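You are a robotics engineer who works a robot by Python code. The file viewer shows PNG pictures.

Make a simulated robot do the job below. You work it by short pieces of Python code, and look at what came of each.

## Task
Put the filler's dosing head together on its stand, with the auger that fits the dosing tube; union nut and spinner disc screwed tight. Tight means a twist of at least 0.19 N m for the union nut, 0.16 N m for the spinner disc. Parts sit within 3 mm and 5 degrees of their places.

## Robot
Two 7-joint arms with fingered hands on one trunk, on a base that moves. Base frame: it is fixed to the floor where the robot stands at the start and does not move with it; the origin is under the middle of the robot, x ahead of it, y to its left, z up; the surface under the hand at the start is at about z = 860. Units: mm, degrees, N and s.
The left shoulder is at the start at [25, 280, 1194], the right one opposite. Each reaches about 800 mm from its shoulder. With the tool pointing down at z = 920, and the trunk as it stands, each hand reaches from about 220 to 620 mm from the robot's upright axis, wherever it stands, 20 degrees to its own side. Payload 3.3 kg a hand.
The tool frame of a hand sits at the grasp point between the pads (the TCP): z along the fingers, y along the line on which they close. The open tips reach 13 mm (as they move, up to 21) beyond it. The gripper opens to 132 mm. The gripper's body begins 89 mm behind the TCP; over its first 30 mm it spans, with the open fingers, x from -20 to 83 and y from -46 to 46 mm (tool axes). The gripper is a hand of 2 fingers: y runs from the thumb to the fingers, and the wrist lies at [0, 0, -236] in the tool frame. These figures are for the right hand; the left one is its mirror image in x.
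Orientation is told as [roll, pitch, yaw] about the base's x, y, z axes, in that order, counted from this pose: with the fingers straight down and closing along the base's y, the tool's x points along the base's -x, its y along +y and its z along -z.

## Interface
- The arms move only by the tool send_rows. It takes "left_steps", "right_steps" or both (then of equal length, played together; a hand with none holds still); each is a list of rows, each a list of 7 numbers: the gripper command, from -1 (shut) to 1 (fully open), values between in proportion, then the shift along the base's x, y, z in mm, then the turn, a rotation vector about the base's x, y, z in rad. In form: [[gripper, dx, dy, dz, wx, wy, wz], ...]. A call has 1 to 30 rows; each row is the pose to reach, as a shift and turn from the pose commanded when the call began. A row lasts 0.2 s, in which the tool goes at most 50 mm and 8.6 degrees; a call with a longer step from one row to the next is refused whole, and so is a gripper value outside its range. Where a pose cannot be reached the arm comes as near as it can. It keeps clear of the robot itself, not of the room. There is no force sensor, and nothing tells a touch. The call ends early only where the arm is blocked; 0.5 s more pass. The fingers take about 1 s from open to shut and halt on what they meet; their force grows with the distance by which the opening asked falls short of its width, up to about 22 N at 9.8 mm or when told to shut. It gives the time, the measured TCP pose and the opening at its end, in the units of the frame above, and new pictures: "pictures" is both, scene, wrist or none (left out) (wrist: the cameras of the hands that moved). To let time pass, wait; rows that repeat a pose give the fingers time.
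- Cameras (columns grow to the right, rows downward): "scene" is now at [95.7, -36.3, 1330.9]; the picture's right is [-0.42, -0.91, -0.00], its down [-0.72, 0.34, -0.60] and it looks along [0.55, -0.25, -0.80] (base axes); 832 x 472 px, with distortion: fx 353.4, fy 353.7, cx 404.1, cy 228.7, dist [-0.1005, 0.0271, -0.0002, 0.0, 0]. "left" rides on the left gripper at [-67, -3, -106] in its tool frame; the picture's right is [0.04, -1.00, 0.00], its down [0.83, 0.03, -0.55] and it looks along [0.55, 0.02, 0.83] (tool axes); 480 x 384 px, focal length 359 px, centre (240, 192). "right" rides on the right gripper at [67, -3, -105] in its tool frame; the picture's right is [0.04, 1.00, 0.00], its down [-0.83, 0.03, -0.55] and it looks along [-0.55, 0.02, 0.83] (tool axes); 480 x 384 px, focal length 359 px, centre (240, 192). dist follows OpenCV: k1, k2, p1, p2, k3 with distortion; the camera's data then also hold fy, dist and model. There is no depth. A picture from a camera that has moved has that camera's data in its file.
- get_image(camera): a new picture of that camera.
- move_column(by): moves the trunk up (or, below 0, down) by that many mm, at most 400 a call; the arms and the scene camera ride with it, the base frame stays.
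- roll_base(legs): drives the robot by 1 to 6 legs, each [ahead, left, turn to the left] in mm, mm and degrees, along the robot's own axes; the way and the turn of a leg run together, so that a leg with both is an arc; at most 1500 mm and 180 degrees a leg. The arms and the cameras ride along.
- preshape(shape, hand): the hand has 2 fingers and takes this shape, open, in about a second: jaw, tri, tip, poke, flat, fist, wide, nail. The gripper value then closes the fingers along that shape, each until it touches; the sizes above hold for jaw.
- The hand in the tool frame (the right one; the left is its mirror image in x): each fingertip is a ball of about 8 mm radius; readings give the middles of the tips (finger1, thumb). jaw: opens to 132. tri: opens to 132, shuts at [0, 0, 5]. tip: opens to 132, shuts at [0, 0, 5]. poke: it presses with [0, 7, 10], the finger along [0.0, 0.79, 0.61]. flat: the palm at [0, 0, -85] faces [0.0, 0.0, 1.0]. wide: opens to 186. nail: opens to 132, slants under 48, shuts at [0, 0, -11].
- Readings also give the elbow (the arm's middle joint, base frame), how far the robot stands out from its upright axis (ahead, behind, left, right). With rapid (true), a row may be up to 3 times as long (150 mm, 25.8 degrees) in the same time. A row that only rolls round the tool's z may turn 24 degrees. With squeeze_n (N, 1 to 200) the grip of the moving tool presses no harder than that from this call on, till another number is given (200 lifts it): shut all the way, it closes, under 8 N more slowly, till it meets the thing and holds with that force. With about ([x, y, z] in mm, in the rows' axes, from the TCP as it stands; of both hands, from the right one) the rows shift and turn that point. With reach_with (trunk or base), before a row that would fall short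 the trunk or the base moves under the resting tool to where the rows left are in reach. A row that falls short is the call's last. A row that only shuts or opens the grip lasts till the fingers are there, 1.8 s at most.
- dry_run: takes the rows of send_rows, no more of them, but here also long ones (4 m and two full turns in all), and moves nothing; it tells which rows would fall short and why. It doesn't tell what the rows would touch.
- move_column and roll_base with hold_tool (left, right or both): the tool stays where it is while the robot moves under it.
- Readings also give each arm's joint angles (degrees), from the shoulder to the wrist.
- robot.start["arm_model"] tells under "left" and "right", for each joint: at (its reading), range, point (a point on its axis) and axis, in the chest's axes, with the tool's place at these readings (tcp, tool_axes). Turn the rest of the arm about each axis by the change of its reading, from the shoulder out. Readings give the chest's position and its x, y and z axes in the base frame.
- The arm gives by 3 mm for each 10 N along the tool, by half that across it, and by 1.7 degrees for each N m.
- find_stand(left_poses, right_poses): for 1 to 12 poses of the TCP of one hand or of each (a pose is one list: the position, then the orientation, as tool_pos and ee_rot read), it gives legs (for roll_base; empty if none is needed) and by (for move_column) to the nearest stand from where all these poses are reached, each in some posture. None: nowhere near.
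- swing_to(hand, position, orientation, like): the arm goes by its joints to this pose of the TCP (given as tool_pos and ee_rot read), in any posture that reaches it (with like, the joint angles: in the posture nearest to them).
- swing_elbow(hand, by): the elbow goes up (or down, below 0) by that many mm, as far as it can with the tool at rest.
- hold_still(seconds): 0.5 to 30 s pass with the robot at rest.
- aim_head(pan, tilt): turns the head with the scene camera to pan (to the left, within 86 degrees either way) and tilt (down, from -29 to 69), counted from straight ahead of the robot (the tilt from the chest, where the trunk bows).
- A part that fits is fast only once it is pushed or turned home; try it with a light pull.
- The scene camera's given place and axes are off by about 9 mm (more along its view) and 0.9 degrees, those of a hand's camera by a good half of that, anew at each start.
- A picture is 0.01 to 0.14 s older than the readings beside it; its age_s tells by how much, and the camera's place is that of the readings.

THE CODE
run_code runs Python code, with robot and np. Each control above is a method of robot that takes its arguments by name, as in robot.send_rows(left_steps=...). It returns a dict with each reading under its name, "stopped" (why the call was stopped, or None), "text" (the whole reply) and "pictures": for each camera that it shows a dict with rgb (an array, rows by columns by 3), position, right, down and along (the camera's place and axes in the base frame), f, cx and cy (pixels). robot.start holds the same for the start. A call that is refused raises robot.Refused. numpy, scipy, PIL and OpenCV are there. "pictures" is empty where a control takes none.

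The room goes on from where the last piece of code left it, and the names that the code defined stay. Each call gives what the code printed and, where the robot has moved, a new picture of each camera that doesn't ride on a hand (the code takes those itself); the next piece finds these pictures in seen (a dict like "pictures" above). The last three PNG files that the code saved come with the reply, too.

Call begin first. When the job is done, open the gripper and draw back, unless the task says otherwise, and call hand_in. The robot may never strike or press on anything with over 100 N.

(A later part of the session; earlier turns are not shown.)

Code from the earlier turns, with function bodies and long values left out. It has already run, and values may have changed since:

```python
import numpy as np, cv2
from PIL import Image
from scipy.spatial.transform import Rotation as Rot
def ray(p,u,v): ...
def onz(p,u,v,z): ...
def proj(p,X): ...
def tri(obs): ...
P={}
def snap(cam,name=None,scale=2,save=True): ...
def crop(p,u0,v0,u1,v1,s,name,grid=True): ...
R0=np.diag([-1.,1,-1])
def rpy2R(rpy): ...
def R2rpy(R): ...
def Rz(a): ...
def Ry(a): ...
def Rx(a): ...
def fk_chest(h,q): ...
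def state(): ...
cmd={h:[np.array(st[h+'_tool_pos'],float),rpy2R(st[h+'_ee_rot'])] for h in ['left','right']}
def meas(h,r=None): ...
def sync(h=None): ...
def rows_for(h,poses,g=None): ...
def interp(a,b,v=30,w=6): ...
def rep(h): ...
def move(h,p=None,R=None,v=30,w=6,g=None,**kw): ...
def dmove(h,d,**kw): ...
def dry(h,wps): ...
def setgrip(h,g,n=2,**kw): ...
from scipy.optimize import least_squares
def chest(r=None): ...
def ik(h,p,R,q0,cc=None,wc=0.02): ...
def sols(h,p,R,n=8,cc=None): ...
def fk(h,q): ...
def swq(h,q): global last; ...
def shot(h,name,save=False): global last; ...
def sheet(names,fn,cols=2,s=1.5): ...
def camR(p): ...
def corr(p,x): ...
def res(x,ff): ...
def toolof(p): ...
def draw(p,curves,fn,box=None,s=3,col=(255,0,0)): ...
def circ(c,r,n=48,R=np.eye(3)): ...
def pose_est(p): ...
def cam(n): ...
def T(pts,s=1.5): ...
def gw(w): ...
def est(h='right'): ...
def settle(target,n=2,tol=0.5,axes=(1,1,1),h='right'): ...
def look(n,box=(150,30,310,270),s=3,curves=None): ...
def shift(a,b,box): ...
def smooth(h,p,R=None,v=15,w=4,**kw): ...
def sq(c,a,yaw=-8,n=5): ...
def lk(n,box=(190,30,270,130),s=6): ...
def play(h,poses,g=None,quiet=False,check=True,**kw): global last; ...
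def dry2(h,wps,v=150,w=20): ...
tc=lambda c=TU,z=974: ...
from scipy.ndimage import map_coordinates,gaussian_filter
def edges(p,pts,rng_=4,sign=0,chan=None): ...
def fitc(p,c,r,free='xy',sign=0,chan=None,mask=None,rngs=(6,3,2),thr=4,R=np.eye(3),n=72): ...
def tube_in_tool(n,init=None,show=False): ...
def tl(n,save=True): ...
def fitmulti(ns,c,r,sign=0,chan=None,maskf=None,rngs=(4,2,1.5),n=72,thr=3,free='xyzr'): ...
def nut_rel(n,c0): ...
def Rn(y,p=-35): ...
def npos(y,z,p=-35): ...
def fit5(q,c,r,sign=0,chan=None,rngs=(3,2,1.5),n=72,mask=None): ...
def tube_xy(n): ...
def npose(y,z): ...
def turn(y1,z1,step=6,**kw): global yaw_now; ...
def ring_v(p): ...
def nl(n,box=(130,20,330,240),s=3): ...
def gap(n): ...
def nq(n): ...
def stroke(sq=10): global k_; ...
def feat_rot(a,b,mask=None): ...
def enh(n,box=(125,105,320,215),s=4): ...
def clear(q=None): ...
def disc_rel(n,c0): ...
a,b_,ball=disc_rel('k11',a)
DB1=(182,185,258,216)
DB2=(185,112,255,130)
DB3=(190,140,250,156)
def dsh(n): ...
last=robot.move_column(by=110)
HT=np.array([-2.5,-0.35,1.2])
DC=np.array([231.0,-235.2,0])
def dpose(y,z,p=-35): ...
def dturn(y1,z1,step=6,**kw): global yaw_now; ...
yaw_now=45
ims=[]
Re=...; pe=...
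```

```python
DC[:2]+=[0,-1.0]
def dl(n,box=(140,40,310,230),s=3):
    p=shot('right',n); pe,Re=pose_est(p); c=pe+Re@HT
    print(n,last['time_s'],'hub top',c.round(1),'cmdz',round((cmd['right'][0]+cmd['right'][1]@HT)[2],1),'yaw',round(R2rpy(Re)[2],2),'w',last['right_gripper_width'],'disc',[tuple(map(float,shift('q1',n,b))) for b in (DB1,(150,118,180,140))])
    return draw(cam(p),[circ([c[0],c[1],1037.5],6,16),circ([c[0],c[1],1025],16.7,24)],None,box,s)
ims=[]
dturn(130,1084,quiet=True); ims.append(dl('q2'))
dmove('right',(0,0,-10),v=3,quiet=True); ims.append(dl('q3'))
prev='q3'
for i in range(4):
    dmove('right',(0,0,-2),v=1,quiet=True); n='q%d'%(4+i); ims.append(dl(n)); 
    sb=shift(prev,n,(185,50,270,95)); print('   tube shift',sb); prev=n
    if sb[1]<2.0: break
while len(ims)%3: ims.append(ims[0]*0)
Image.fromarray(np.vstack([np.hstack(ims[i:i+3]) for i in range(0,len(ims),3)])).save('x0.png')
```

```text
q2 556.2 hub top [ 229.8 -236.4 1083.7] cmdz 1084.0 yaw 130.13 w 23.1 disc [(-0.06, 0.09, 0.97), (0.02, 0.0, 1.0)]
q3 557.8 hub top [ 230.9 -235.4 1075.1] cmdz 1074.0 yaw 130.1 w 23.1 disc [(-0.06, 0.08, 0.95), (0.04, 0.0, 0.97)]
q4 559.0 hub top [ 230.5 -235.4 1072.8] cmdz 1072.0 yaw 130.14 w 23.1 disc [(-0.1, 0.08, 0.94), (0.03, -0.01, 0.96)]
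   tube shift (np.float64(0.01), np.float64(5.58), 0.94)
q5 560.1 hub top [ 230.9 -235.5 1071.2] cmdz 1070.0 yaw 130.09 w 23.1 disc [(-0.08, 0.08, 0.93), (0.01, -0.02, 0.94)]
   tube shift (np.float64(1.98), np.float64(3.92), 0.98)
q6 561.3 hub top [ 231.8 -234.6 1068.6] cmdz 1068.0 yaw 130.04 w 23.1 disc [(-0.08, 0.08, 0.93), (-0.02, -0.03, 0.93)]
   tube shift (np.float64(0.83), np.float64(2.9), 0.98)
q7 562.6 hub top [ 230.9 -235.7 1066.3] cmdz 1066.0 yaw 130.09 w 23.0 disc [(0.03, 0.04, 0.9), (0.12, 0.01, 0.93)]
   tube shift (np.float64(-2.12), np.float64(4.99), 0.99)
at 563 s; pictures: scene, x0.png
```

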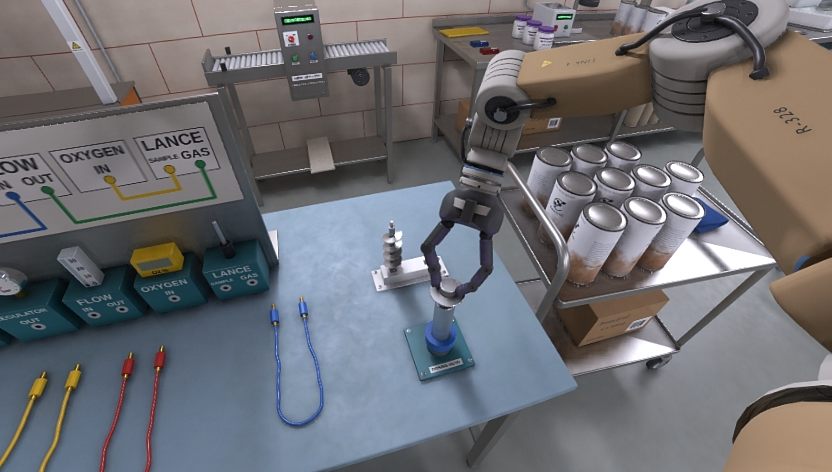

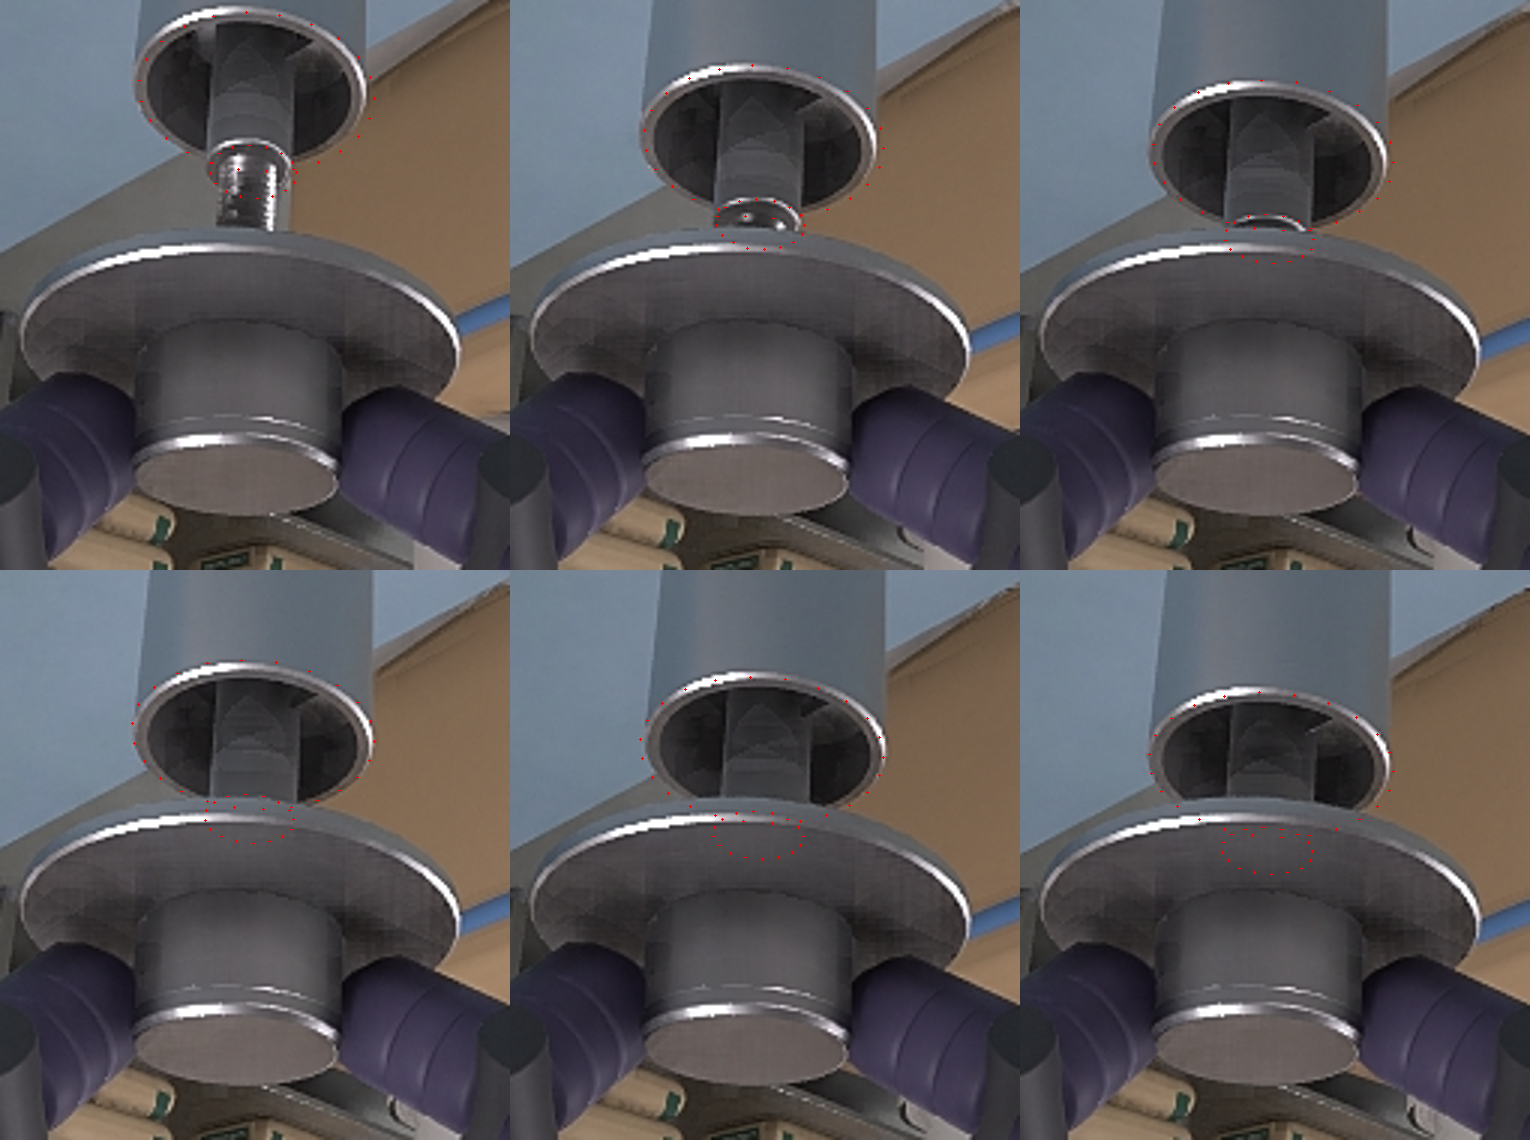

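```python
ims=[]
for i in range(7):
    dmove('right',(0,0,-1.2),v=0.6,quiet=True); n='q%d'%(8+i); ims.append(dl(n)); 
    sb=shift(prev,n,(185,60,270,100)); print('   tube shift',tuple(map(float,sb))); prev=n
    if abs(shift('q1',n,DB1)[1])>0.5 or (sb[1]<0.8 and i>0 and lastsb<1.2): break
    lastsb=sb[1]
Image.fromarray(np.hstack(ims[-3:])).save('x0.png')
```

```text
q8 563.7 hub top [ 230.8 -235.1 1067.1] cmdz 1064.8 yaw 130.09 w 23.0 disc [(0.03, 0.04, 0.9), (0.12, 0.01, 0.93)]
   tube shift (-1.61, 0.9, 0.97)
q9 565.2 hub top [ 230.9 -236.  1065. ] cmdz 1063.6 yaw 130.15 w 23.0 disc [(0.05, -0.02, 0.88), (-0.16, -0.07, 0.91)]
   tube shift (0.77, 4.84, 0.96)
q10 566.6 hub top [ 229.8 -235.6 1063.4] cmdz 1062.4 yaw 130.09 w 23.0 disc [(0.05, 0.04, 0.88), (0.11, 0.01, 0.91)]
   tube shift (-0.82, 1.02, 0.99)
q11 568.1 hub top [ 231.2 -235.  1061.8] cmdz 1061.2 yaw 130.15 w 23.0 disc [(0.04, -0.06, 0.85), (1.82, -1.06, 0.88)]
   tube shift (3.31, 4.25, 0.93)
q12 569.4 hub top [ 231.6 -235.9 1061.6] cmdz 1060.0 yaw 130.08 w 23.0 disc [(0.08, 0.87, 0.85), (1.49, 0.12, 0.87)]
   tube shift (-0.97, 1.1, 0.97)
at 569 s; pictures: scene, x0.png
```

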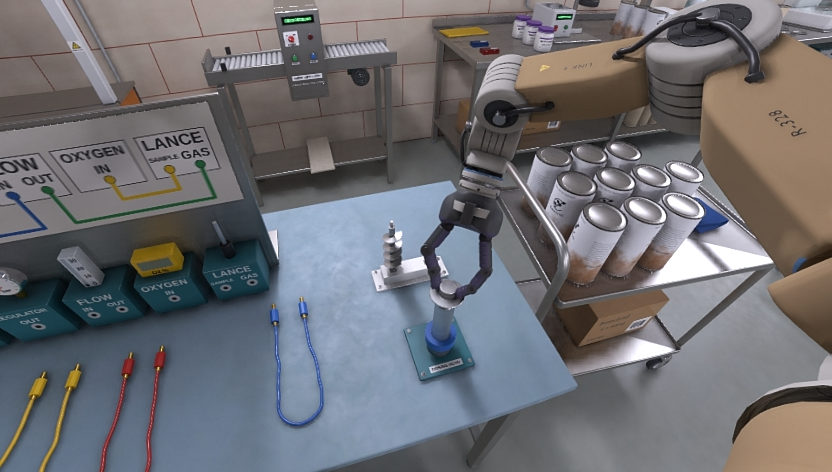

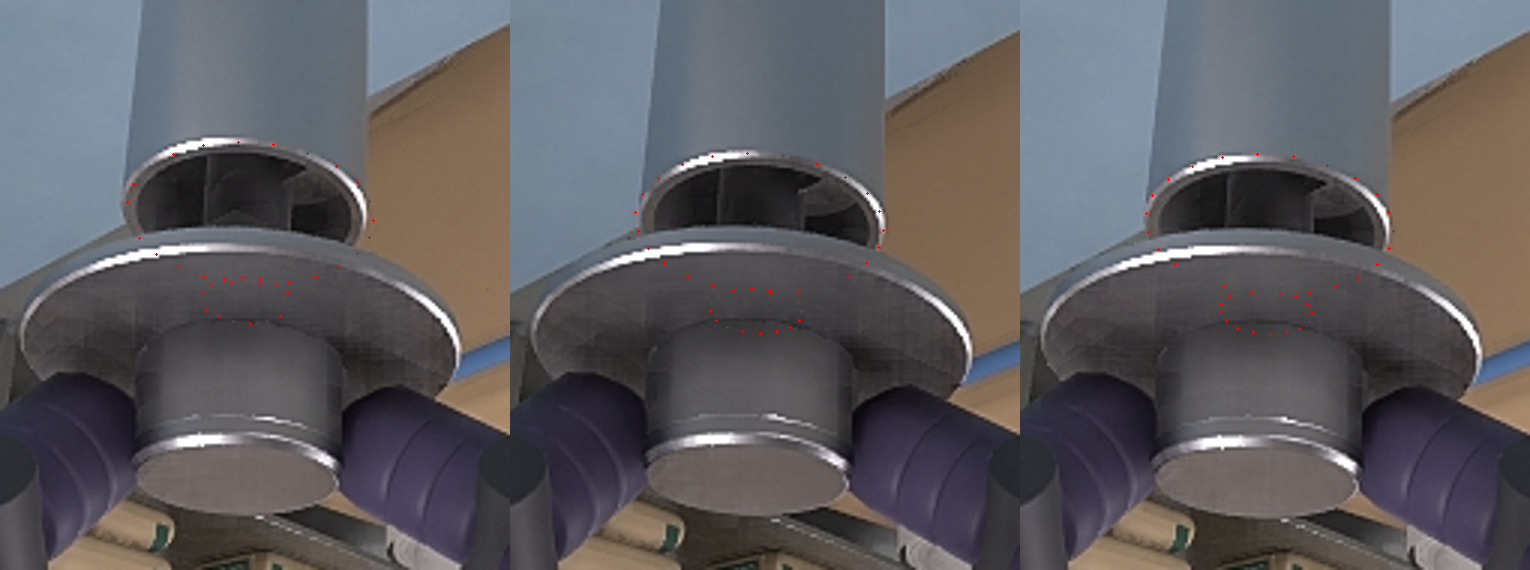

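```python
def dgap(n,show=False):
    p=P[n]; q=cam(p); pe,Re=pose_est(p); c=pe+Re@HT
    # hub top and tube rim, fitted as circles
    hb,e1,k1=fitc(q,c,12.6,'xyz',sign=0,rngs=(3,2,1.5))
    g=gaussian_filter(p['rgb'].astype(float),0.6)
    def zcyl(u,v,r):
        o,d=ray(q,u,v); oc=(o-c)[:2]; A_=d[:2]@d[:2]; B=oc@d[:2]; t=(-B-np.sqrt(B*B-A_*(oc@oc-r*r)))/A_; return o[2]+t*d[2]
    col=g[:,218:226].mean((1,2)); d=np.diff(col)
    def pk(a,lo,hi):
        k=lo+np.argmax(a[lo:hi]); return k+.5+0.5*(a[k-1]-a[k+1])/(a[k-1]-2*a[k]+a[k+1])
    v0=int(proj(q,np.array([c[0],c[1],1025])-Rz(yaw_now)@np.array([14.7,0,0]))[0,1])
    vt=pk(-d,v0-7,v0+8)           # rim to dark bore
    vp=pk(d,int(vt)+5,124) if vt<115 else np.nan   # dark bore to the plate's edge
    return tuple(float(round(x,2)) for x in (vt,vp,zcyl(222,vt,14.7),zcyl(222,vp,28)-zcyl(222,vt,14.7)))
def dq(n):
    p=shot('right',n); pe,Re=pose_est(p); g=dgap(n)
    print(' ',n,last['time_s'],'hub',(pe+Re@HT).round(1),'cmdz',round((cmd['right'][0]+cmd['right'][1]@HT)[2],1),'yaw',round(R2rpy(Re)[2]-yaw_now,2),'w',last['right_gripper_width'],'gap',g)
    return g
print(dgap('q10'),dgap('q11'),dgap('q12'))
dturn(95,1059.7,step=5,quiet=True); dq('r0')
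dturn(60,1059.5,step=5,quiet=True); dq('r1')
dturn(25,1059.3,step=5,quiet=True); dq('r2'); print(last['right_joint angles'])
Image.fromarray(np.hstack([draw(cam(n),[],None,(140,40,310,230),3) for n in ['r0','r1','r2']])).save('x0.png')
```

```text
(87.59, 115.26, 1023.75, 20.83) (92.12, 115.14, 1024.18, 18.73) (93.46, 115.9, 1024.61, 18.4)
  r0 571.6 hub [ 230.9 -235.5 1061.5] cmdz 1059.7 yaw -0.16 w 23.1 gap (92.54, 116.54, 1024.05, 19.13)
  r1 574.0 hub [ 230.  -235.9 1061.3] cmdz 1059.5 yaw -0.25 w 23.0 gap (94.44, 117.29, 1024.79, 18.46)
  r2 576.2 hub [ 230.2 -235.8 1060.5] cmdz 1059.3 yaw 0.16 w 23.1 gap (94.48, 117.66, 1023.9, 18.68)
[94.8, 58.2, -110.1, 140.5, -53.4, -38.3, 45.2]
at 576 s; pictures: scene, x0.png
```

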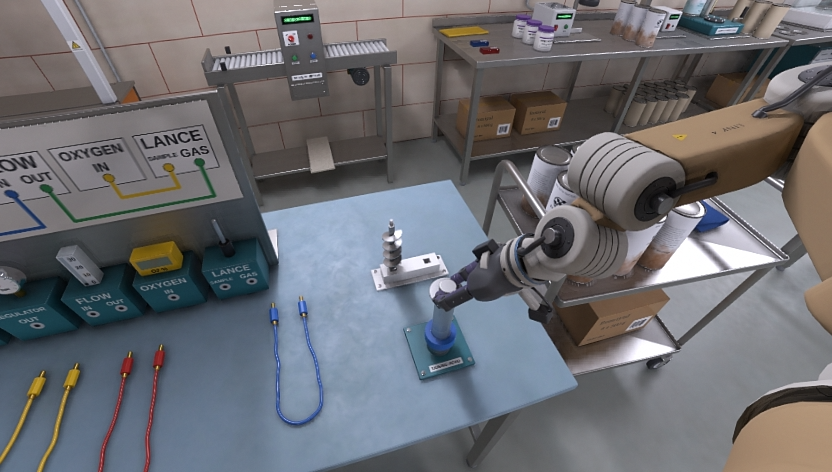

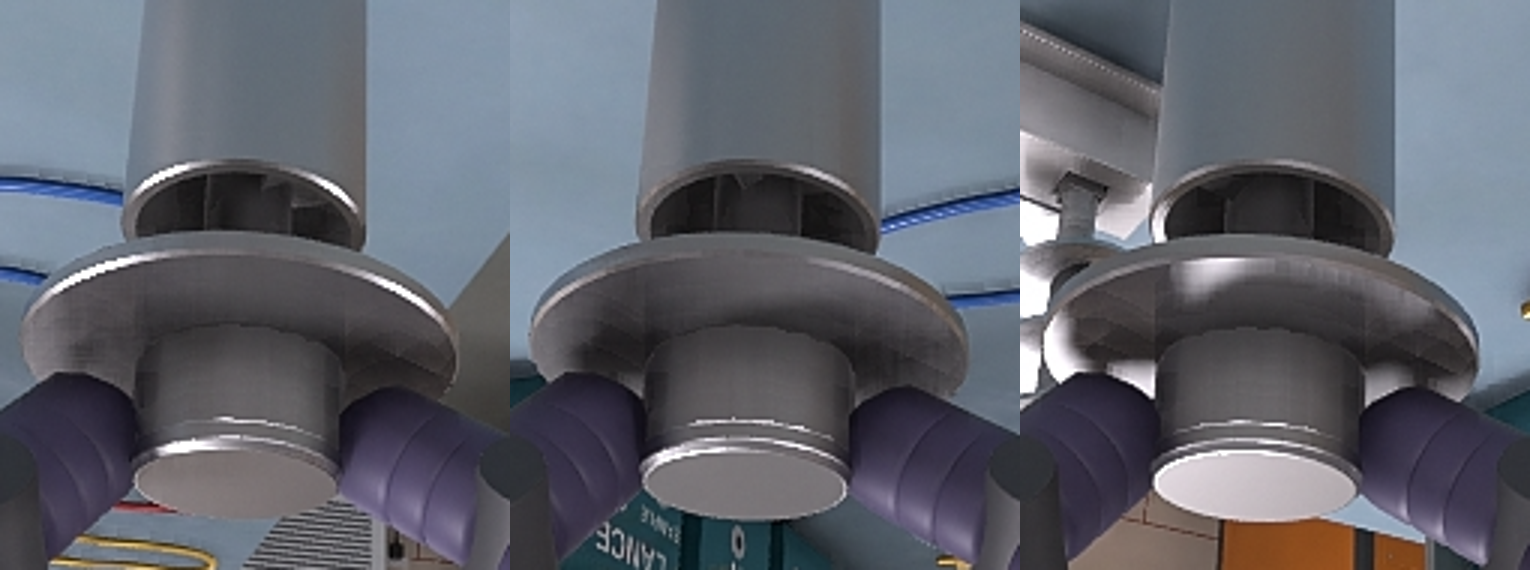

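```python
setgrip('right',gw(40),n=3,quiet=True); dq('r3')
dturn(80,1061.5,step=6,quiet=True); dq('r4')
dmove('right',(0,0,25),v=10,quiet=True)
V=lambda y: rpy2R([0,0,0]) if y==0 else Rz(y)@R0
move('right',(DC[0],DC[1],1090),V(80),w=5)
def vrows(y0,y1,z0,z1,step=15):
    n=max(1,int(np.ceil(abs(y1-y0)/step)))
    return [(np.array([DC[0],DC[1],z0+(z1-z0)*k/n]),V(y0+(y1-y0)*k/n)) for k in range(1,n+1)]
print(robot.dry_run(right_steps=rows_for('right',vrows(80,230,1090,1090)))['text'])
print(robot.dry_run(right_steps=rows_for('right',vrows(80,-70,1090,1062)))['text'])
p=shot('right','r5'); pe,Re=pose_est(p)
hb=fitc(cam(p),[231,-235.5,1061.3],12.6,'xyr',sign=0,rngs=(4,2,1.5)); print(pe.round(1),hb)
draw(cam(p),[circ(hb[0][:3],hb[0][3],24),circ(hb[0][:3]-[0,0,16],27.5,36)],'x0',s=2)
```

```text
r3 578.2 hub [ 230.3 -235.7 1060.1] cmdz 1059.3 yaw 0.14 w 41.1 gap (95.41, 118.99, 1023.94, 18.77)
  r4 581.1 hub [ 230.7 -236.  1064.2] cmdz 1061.5 yaw 0.08 w 41.0 gap (87.53, 111.34, 1024.58, 19.27)
right t 584.7 pos [ 230.2 -237.2 1090.6] rot [0.1, -0.1, 80.1] err [-0.8 -1.   0.6] [0.12 0.08 0.1 ] w 41.0 q [112.7, 31.3, -115.0, 110.7, -71.2, 13.4, -2.4] stop None
every row is in reach
right fingertips at the last pose, as now bent (base frame): [[252.0, -254.0, 1086.0], [209.0, -218.0, 1086.0]]
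every row is in reach
right fingertips at the last pose, as now bent (base frame): [[257.0, -227.0, 1058.0], [204.0, -246.0, 1058.0]]
[ 230.  -236.7 1090.5] (array([ 230.5269851 , -236.75754656, 1061.3       ,   12.42802941]), 0.23838168689916925, 72)
at 585 s; pictures: scene, x0.png
```

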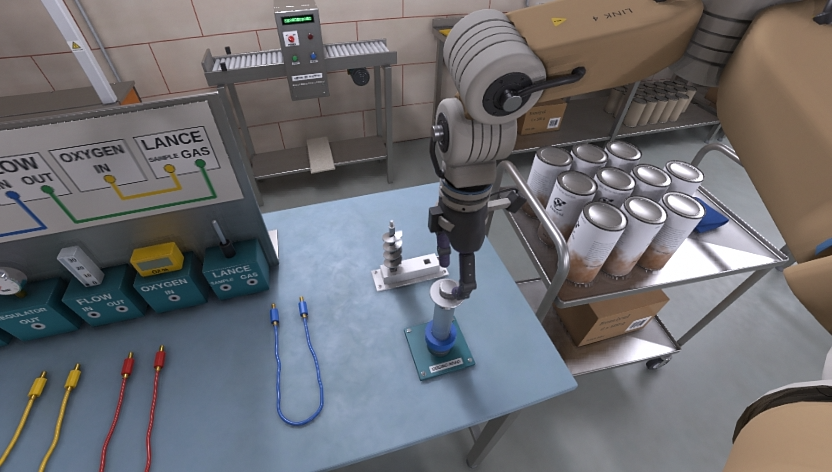

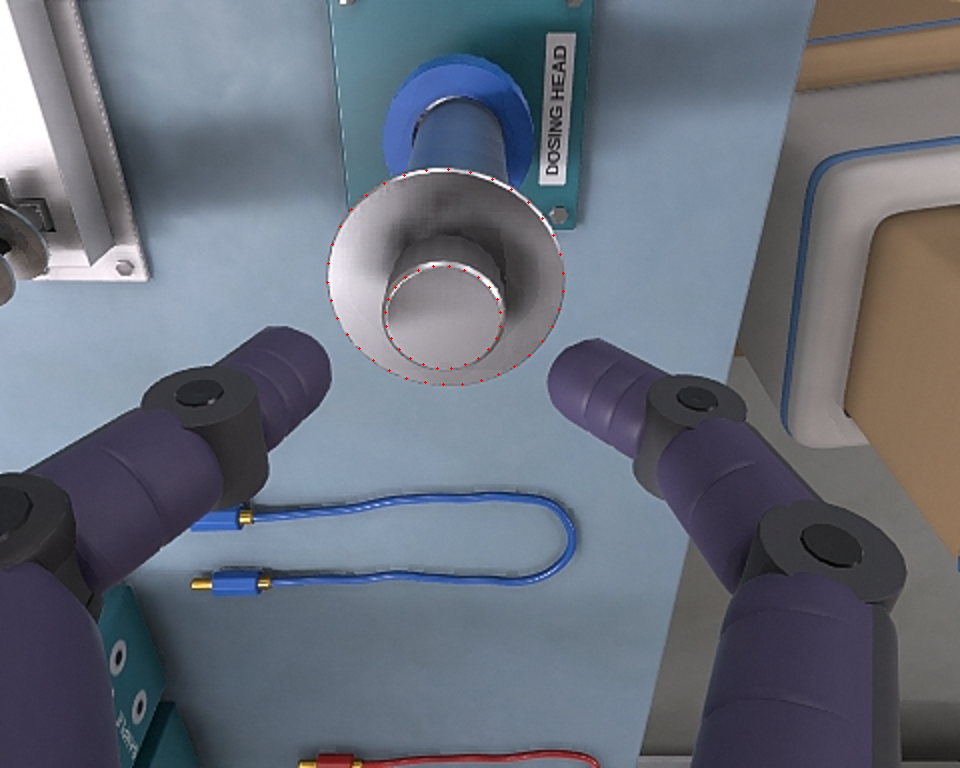

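```python
DC[:2]=[231.3,-236.0]
def hubfit(n,z0):
    p=P[n]; q=cam(p); pe,Re=pose_est(p)
    hb,e,k=fitc(q,[pe[0],pe[1],z0],12.43,'xyz',sign=0,rngs=(5,2,1.5))
    return hb[:3],pe,Re,e
def vq(n,z0):
    p=shot('right',n); hb,pe,Re,e=hubfit(n,z0); lag=(R2rpy(Re)[2]-yaw_now+180)%360-180
    print(' ',n,last['time_s'],'tcp',pe.round(1),'cmdz',round(cmd['right'][0][2],1),'hub',hb.round(1),'rel',(hb-pe).round(1),'e %.2f'%e,'lag %.2f'%lag,'w',last['right_gripper_width'])
    return hb,pe,lag
def vturn(y1,z1,step=15,**kw):
    global yaw_now
    play('right',vrows(yaw_now,y1,cmd['right'][0][2],z1,step),quiet=True,**kw); yaw_now=y1
yaw_now=80
vturn(230,1090,step=8,g=gw(33))
vq('v0',1061.3)
move('right',(DC[0],DC[1],1061.2),v=6,quiet=True)
hb,pe,lag=vq('v1',1061.3)
Image.fromarray(np.hstack([draw(cam(n),[],None,(120,70,330,260),4) for n in ['v0','v1']])).save('x0.png')
```

```text
v0 589.9 tcp [ 229.6 -236.3 1090.8] cmdz 1090.0 hub [ 230.2 -235.7 1062.3] rel [  0.6   0.7 -28.4] e 0.25 lag 0.07 w 32.2
  v1 591.7 tcp [ 230.9 -235.6 1062.3] cmdz 1061.2 hub [ 231.1 -234.7 1062.8] rel [0.3 0.9 0.5] e 0.29 lag -0.02 w 32.2
at 592 s; pictures: scene, x0.png
```

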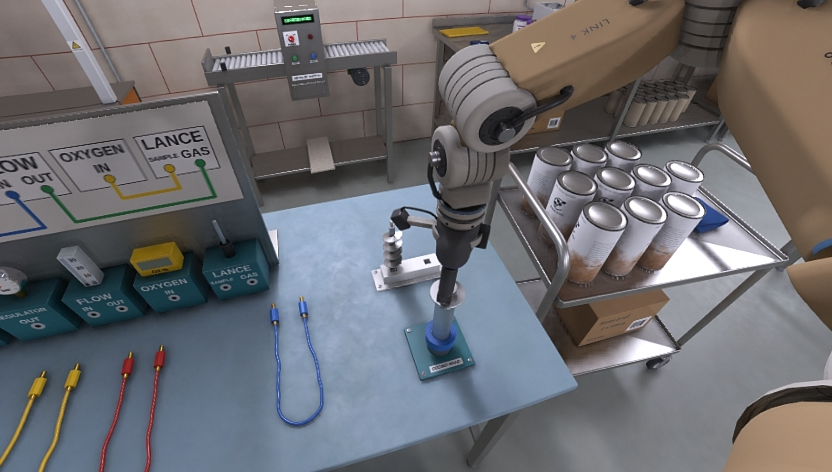

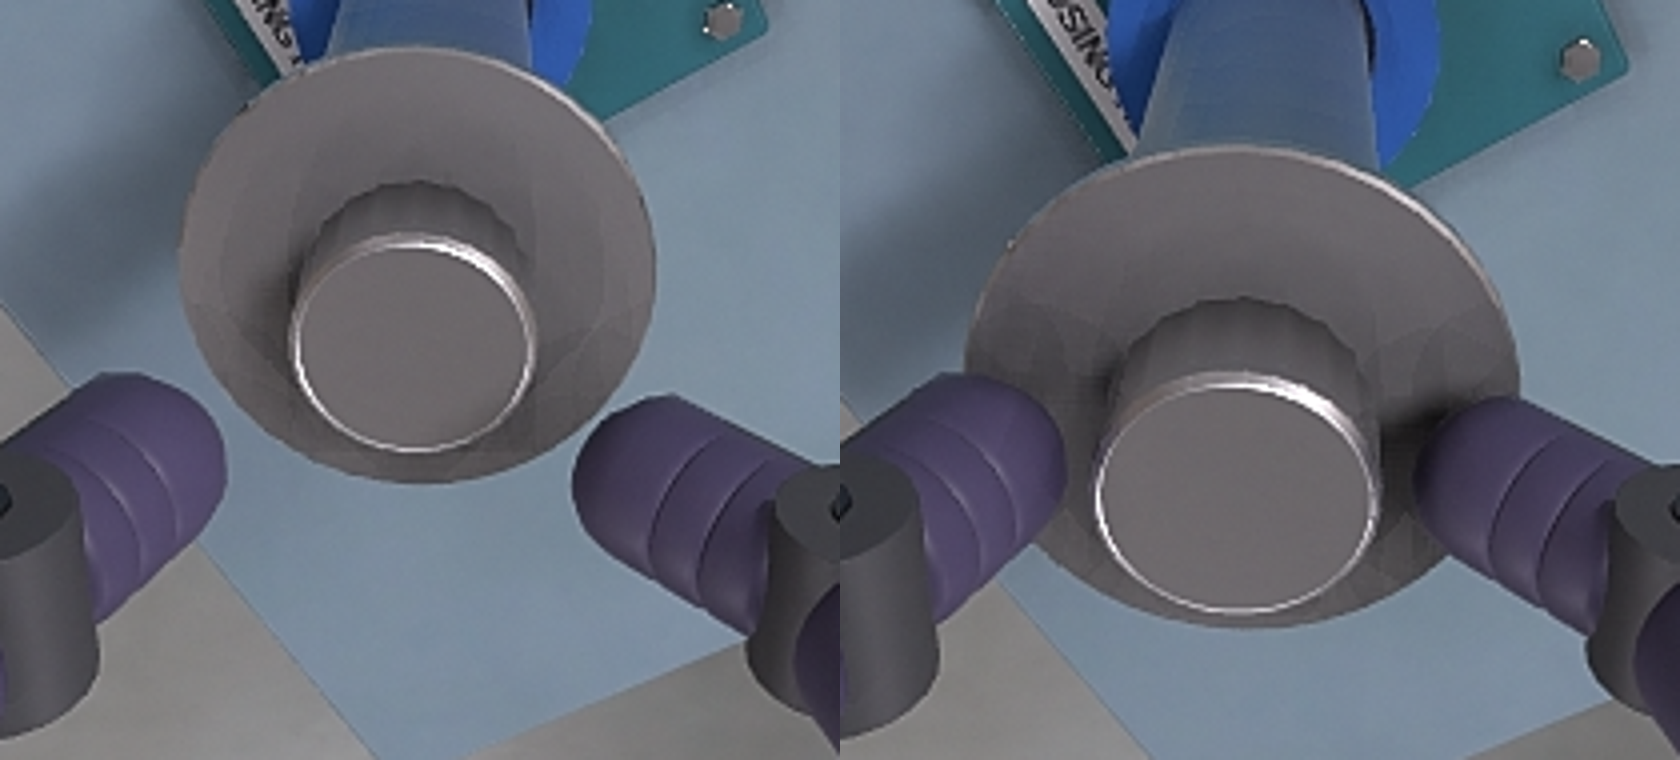

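```python
DC[:2]=[231.4,-235.7]
setgrip('right',-1,n=3,quiet=True,squeeze_n=10); vq('v2',1062)
z=1061.2
for i,y in enumerate([130,30,-70]):
    z-=0.7; vturn(y,z,step=8); vq('v%d'%(3+i),z+1)
setgrip('right',gw(33),n=3,quiet=True); vq('v6',z+1); print(last['right_joint angles'])
Image.fromarray(np.hstack([draw(cam(n),[],None,(130,80,320,250),3) for n in ['v2','v4','v6']])).save('x0.png')
```

```text
v2 593.3 tcp [ 230.8 -235.7 1061.8] cmdz 1061.2 hub [ 231.3 -235.1 1062.6] rel [0.4 0.5 0.8] e 0.34 lag -0.02 w 23.0
  v3 596.8 tcp [ 231.7 -236.  1061.7] cmdz 1060.5 hub [ 231.9 -236.7 1062.4] rel [ 0.2 -0.7  0.7] e 0.26 lag -0.05 w 22.7
  v4 600.2 tcp [ 231.8 -236.1 1060.7] cmdz 1059.8 hub [ 231.7 -236.  1060.7] rel [-0.1  0.   0.1] e 0.32 lag 0.35 w 22.7
  v5 603.6 tcp [ 231.2 -236.9 1060.6] cmdz 1059.1 hub [ 231.  -236.1 1061.6] rel [-0.2  0.8  1. ] e 0.28 lag 0.08 w 22.7
  v6 605.4 tcp [ 231.2 -236.9 1061. ] cmdz 1059.1 hub [ 230.8 -235.8 1061.9] rel [-0.4  1.2  0.9] e 0.25 lag 0.07 w 32.5
[107.0, 30.9, -114.4, 108.9, -71.0, 8.8, 146.5]
at 605 s; pictures: scene, x0.png
```

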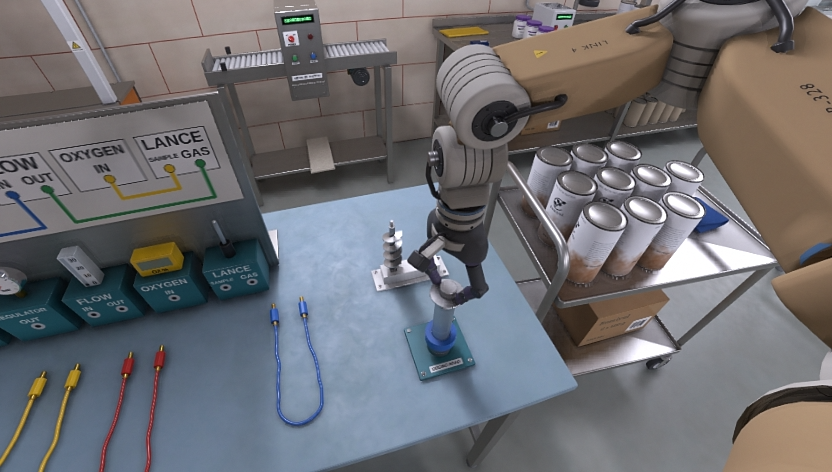

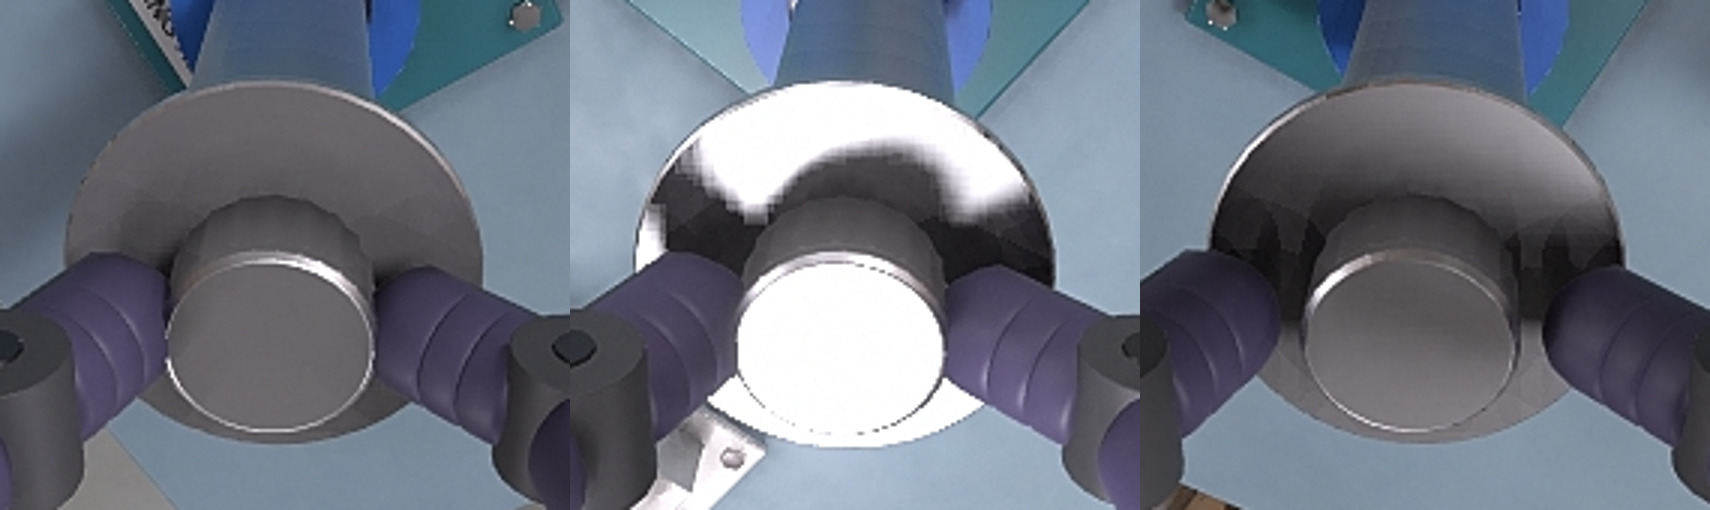

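```python
setgrip('right',gw(36),n=1,quiet=True)
vturn(230,1059.6,step=15); hb,pe,lag=vq('v7',1060.5)
print('image shift against first grip pose',shift('v1','v7',(180,160,260,228)),shift('v1','v7',(290,72,320,100)))
setgrip('right',-1,n=3,quiet=True,squeeze_n=10); vq('v8',1060.5)
z=1059.4
for i,y in enumerate([155,80,5,-70]):
    z-=0.5; vturn(y,z,step=8); hb,pe,lag=vq('v%d'%(9+i),z+1.5)
setgrip('right',gw(36),n=3,quiet=True); vq('v13',z+1.5)
Image.fromarray(np.hstack([draw(cam(n),[],None,(130,80,320,250),3) for n in ['v8','v12','v13']])).save('x0.png')
```

```text
Traceback (most recent call last):
  File "code92", line 3, in <module>
    vturn(230,1059.6,step=15); hb,pe,lag=vq('v7',1060.5)
    ~~~~~^^^^^^^^^^^^^^^^^^^^
  File "code90", line 13, in vturn
    play('right',vrows(yaw_now,y1,cmd['right'][0][2],z1,step),quiet=True,**kw); yaw_now=y1
    ~~~~^^^^^^^^^^^^^^^^^^^^^^^^^^^^^^^^^^^^^^^^^^^^^^^^^^^^^^^^^^^^^^^^^^^^^^
  File "code39", line 12, in play
    if 'every row' not in t: raise RuntimeError('NOT IN REACH: '+t)
                             ^^^^^^^^^^^^^^^^^^^^^^^^^^^^^^^^^^^^^^
RuntimeError: NOT IN REACH: right hand would fall short: row 13, 14, 15, 16, 17, 18, 19, 20 (row 13: joint 5, 7 at its end (1 is at the shoulder); short by 2.0 mm and 135.0 degrees; another posture of the arm reaches the last pose; with reach_with the robot looks for a place from which the rows are in reach)
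right fingertips at the last pose, as now bent (base frame): [[251.0, -253.0, 1055.0], [210.0, -218.0, 1055.0]]
at 606 s; pictures: scene
```

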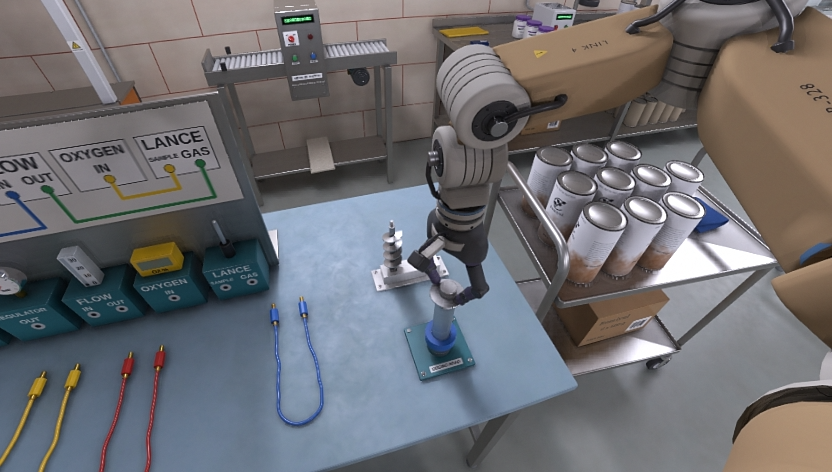

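```python
vturn(80,1059.6,step=15); vturn(230,1059.6,step=15); hb,pe,lag=vq('v7',1060.5)
print('image shift against first grip pose',shift('v1','v7',(180,160,260,228)),shift('v1','v7',(290,72,320,100)))
setgrip('right',-1,n=3,quiet=True,squeeze_n=10); vq('v8',1060.5)
z=1059.4
for i,y in enumerate([155,80,5,-70]):
    z-=0.5; vturn(y,z,step=8); hb,pe,lag=vq('v%d'%(9+i),z+1.5)
setgrip('right',gw(36),n=3,quiet=True); vq('v13',z+1.5)
Image.fromarray(np.hstack([draw(cam(n),[],None,(130,80,320,250),3) for n in ['v8','v12','v13']])).save('x0.png')
```

```text
v7 611.2 tcp [ 230.4 -236.3 1060.7] cmdz 1059.6 hub [ 230.4 -235.6 1060.5] rel [ 0.1  0.6 -0.2] e 0.23 lag -0.09 w 35.7
image shift against first grip pose (np.float64(0.83), np.float64(0.02), 0.95) (np.float64(1.83), np.float64(-0.85), 0.83)
  v8 613.3 tcp [ 230.4 -236.3 1060.3] cmdz 1059.6 hub [ 230.9 -235.6 1061. ] rel [0.5 0.7 0.7] e 0.30 lag -0.11 w 23.0
  v9 616.2 tcp [ 231.  -236.  1059.7] cmdz 1058.9 hub [ 231.5 -236.3 1060.2] rel [ 0.4 -0.3  0.5] e 0.24 lag 0.02 w 23.0
  v10 619.1 tcp [ 231.9 -236.2 1059.4] cmdz 1058.4 hub [ 231.9 -236.9 1060. ] rel [-0.  -0.8  0.7] e 0.25 lag -0.04 w 23.0
  v11 621.9 tcp [ 230.5 -236.5 1059.3] cmdz 1057.9 hub [ 230.1 -236.6 1059.6] rel [-0.4 -0.   0.3] e 0.20 lag 0.22 w 23.0
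  v12 624.8 tcp [ 230.7 -236.5 1059.4] cmdz 1057.4 hub [ 230.3 -235.5 1060.7] rel [-0.4  1.   1.3] e 0.26 lag 0.30 w 23.1
  v13 626.6 tcp [ 230.7 -236.1 1058.4] cmdz 1057.4 hub [ 230.3 -234.7 1060.4] rel [-0.4  1.4  2. ] e 0.29 lag 0.29 w 36.6
at 627 s; pictures: scene, x0.png
```

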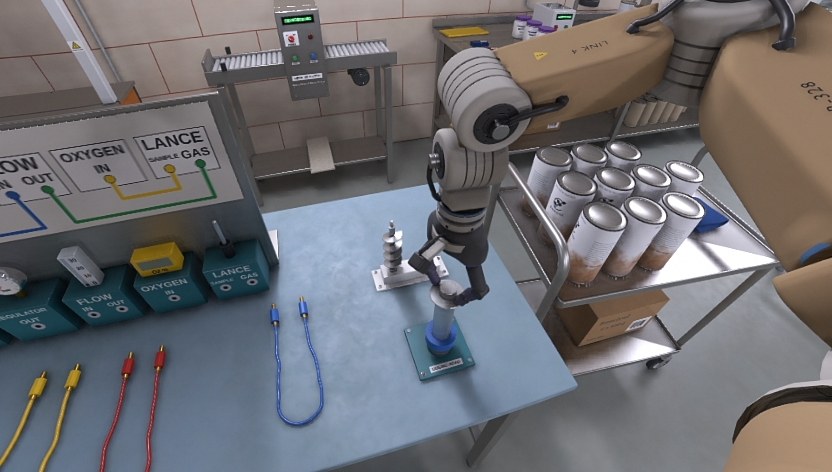

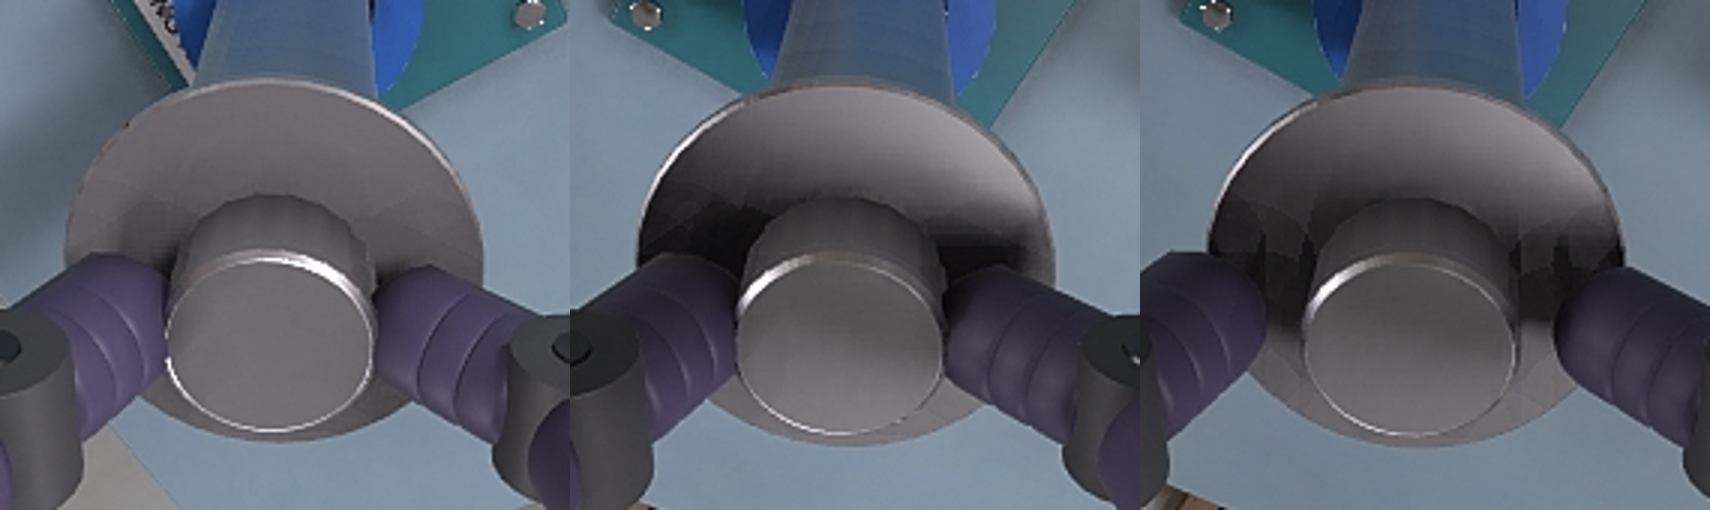

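```python
def spring(a,b):
    # turn of the hand about the vertical between two pictures, from features on the table
    qa=cam(a); m=np.zeros((384,480),np.uint8); m[5:150,5:475]=255; m[95:150,135:310]=0; m[0:150,165:290]=0; m[290:380,110:330]=255
    uv,d=feat_rot(a,b,m)
    X=np.array([onz(qa,u,v,862) for u,v in uv]); c=pose_est(P[a])[0]
    def f(x):
        Rr=Rot.from_rotvec(x[3:],degrees=True).as_matrix(); Y=(X-c-x[:3])@Rr+c
        return np.r_[(proj(qa,Y)-uv-d).ravel(),x[:3]*0.1,x[3:5]*0.5]
    s_=least_squares(f,np.zeros(6),loss='cauchy',f_scale=0.15); return s_.x.round(2),len(uv)
print(spring('v5','v6'),spring('v12','v13'))
kk=0; HZ=[]
def vstroke(zg,sq=10,dz=1.5):
    global kk
    kk+=1
    vturn(80,zg,step=15); vturn(230,zg,step=15)
    hb,pe,lag=vq('y%d_0'%kk,zg+1); HZ.append(round(float(hb[2]),1))
    setgrip('right',-1,n=3,quiet=True,squeeze_n=sq); z=zg
    for i,y in enumerate([130,30,-70]):
        z-=dz/3; vturn(y,z,step=8); vq('y%d_%d'%(kk,i+1),z+1.5)
    setgrip('right',gw(36),n=3,quiet=True); vq('y%d_4'%kk,z+1.5)
    s_=spring('y%d_3'%kk,'y%d_4'%kk); print('spring',s_,HZ); return s_[0][5]
for zg in [1058.3,1057.0]:
    if vstroke(zg)<-0.12: break
Image.fromarray(np.hstack([draw(cam('y%d_%d'%(kk,i)),[],None,(130,80,320,250),3) for i in (0,3,4)])).save('x0.png')
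```

```text
(array([-0.35, -0.04,  0.32, -0.02, -0.07, -0.01]), 80) (array([ 0.74, -0.31, -0.11,  0.01,  0.22, -0.01]), 77)
  y1_0 632.1 tcp [ 230.1 -235.5 1059.9] cmdz 1058.3 hub [ 231.1 -235.  1060.4] rel [1.  0.5 0.5] e 0.36 lag 0.06 w 36.7
  y1_1 637.0 tcp [ 231.2 -234.4 1058.5] cmdz 1057.8 hub [ 232.1 -235.6 1059.9] rel [ 0.9 -1.2  1.4] e 0.29 lag 0.12 w 23.7
  y1_2 640.4 tcp [ 231.2 -235.6 1057.3] cmdz 1057.3 hub [ 230.6 -236.1 1057.9] rel [-0.6 -0.5  0.7] e 0.26 lag 0.41 w 23.8
  y1_3 643.9 tcp [ 231.6 -235.2 1057.4] cmdz 1056.8 hub [ 231.  -234.5 1058.5] rel [-0.6  0.7  1.1] e 0.27 lag 0.13 w 23.8
  y1_4 645.7 tcp [ 231.7 -235.  1057.2] cmdz 1056.8 hub [ 230.6 -234.5 1059.2] rel [-1.1  0.5  2. ] e 0.28 lag 0.13 w 37.3
spring (array([-1.26, -0.32, -0.55,  0.05, -0.24,  0.07]), 77) [1060.4]
  y2_0 651.1 tcp [ 231.3 -235.2 1056.8] cmdz 1057.0 hub [ 230.6 -235.4 1058. ] rel [-0.6 -0.1  1.1] e 0.24 lag -0.06 w 37.3
  y2_1 655.9 tcp [ 231.9 -236.8 1056.6] cmdz 1056.5 hub [ 231.8 -236.6 1058.2] rel [-0.1  0.2  1.6] e 0.23 lag 0.16 w 24.0
  y2_2 659.3 tcp [ 230.6 -235.4 1057. ] cmdz 1056.0 hub [ 231.4 -235.2 1057.6] rel [0.9 0.2 0.6] e 0.27 lag -0.10 w 24.0
  y2_3 662.7 tcp [ 230.4 -235.5 1055.3] cmdz 1055.5 hub [ 230.3 -235.5 1057.1] rel [-0.1 -0.   1.8] e 0.24 lag 0.10 w 24.0
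  y2_4 664.6 tcp [ 230.4 -235.7 1055.3] cmdz 1055.5 hub [ 229.7 -231.3 1061.7] rel [-0.7  4.3  6.4] e 0.42 lag 0.10 w 34.8
spring (array([ 0.03, -0.05,  0.02,  0.01, -0.03, -0.01]), 80) [1060.4, 1058.0]
at 665 s; pictures: scene, x0.png
```

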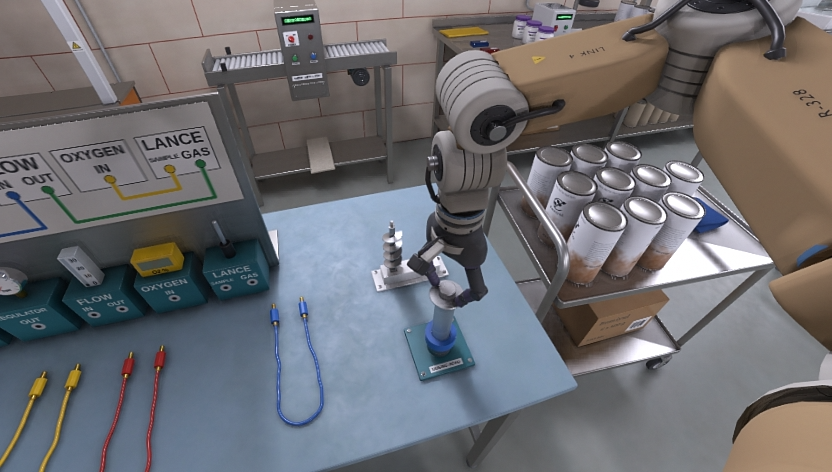

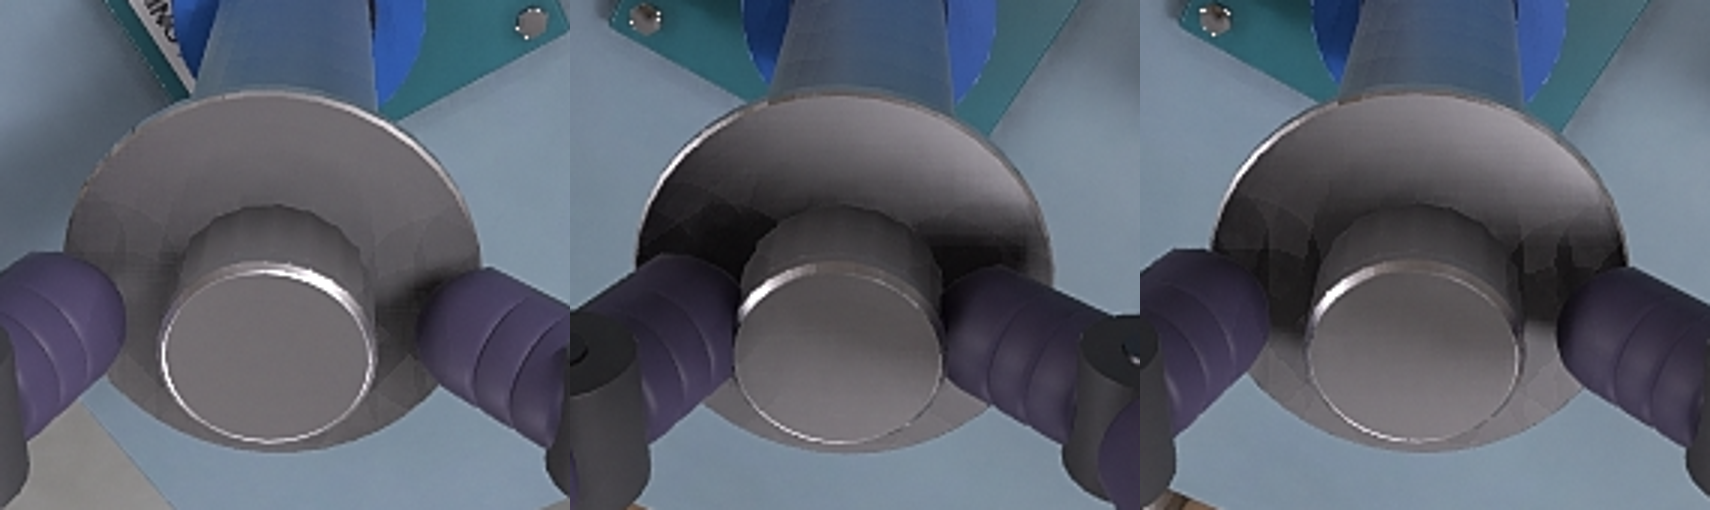

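```python
DC[:2]=[231.3,-235.9]
for zg in [1057.0,1056.2]:
    if vstroke(zg,sq=12,dz=1.0)<-0.12: break
Image.fromarray(np.hstack([draw(cam('y%d_%d'%(kk,i)),[],None,(130,80,320,250),3) for i in (0,3,4)])).save('x0.png')
```

```text
y3_0 669.9 tcp [ 231.1 -235.7 1057.8] cmdz 1057.0 hub [ 230.9 -235.  1057.5] rel [-0.2  0.7 -0.2] e 0.27 lag -0.08 w 34.1
  y3_1 675.2 tcp [ 231.2 -235.5 1057. ] cmdz 1056.7 hub [ 230.9 -236.3 1057.3] rel [-0.2 -0.8  0.2] e 0.28 lag 0.17 w 21.6
  y3_2 678.8 tcp [ 227.4 -238.3 1057.9] cmdz 1056.3 hub [ 232.2 -237.1 1052.2] rel [ 4.8  1.1 -5.6] e 0.51 lag -0.01 w 20.1
  y3_3 682.3 tcp [ 229.3 -231.6 1057.7] cmdz 1056.0 hub [ 228.7 -232.4 1060.7] rel [-0.6 -0.9  3. ] e 0.63 lag -0.00 w 21.5
  y3_4 684.3 tcp [ 231.  -235.9 1058.5] cmdz 1056.0 hub [ 230.2 -234.8 1058.2] rel [-0.8  1.1 -0.3] e 0.26 lag 0.04 w 37.5
spring (array([ 1.4 , -3.93,  0.47, -0.28, -0.03, -0.11]), 80) [1060.4, 1058.0, 1057.5]
  y4_0 689.8 tcp [ 229.5 -235.4 1058.5] cmdz 1056.2 hub [ 230.6 -234.1 1058.2] rel [ 1.1  1.3 -0.3] e 0.27 lag -0.20 w 37.5
  y4_1 694.7 tcp [ 227.3 -231.1 1058.1] cmdz 1055.9 hub [ 232.  -235.1 1060. ] rel [ 4.7 -4.   1.9] e 0.52 lag 0.34 w 19.0
  y4_2 698.2 tcp [ 238.  -230.7 1060.1] cmdz 1055.5 hub [ 236.6 -229.8 1061.2] rel [-1.4  0.8  1.2] e 0.48 lag -0.03 w 18.9
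  y4_3 701.6 tcp [ 232.5 -244.7 1056.6] cmdz 1055.2 hub [ 234.  -245.3 1053.8] rel [ 1.6 -0.6 -2.9] e 0.31 lag -0.34 w 19.5
  y4_4 703.4 tcp [ 230.7 -236.1 1057.9] cmdz 1055.2 hub [ 230.5 -235.9 1058.3] rel [-0.1  0.2  0.4] e 0.25 lag 0.09 w 36.1
spring (array([-2.17,  8.15, -0.1 ,  0.55,  0.01,  0.44]), 69) [1060.4, 1058.0, 1057.5, 1058.2]
at 703 s; pictures: scene, x0.png
```

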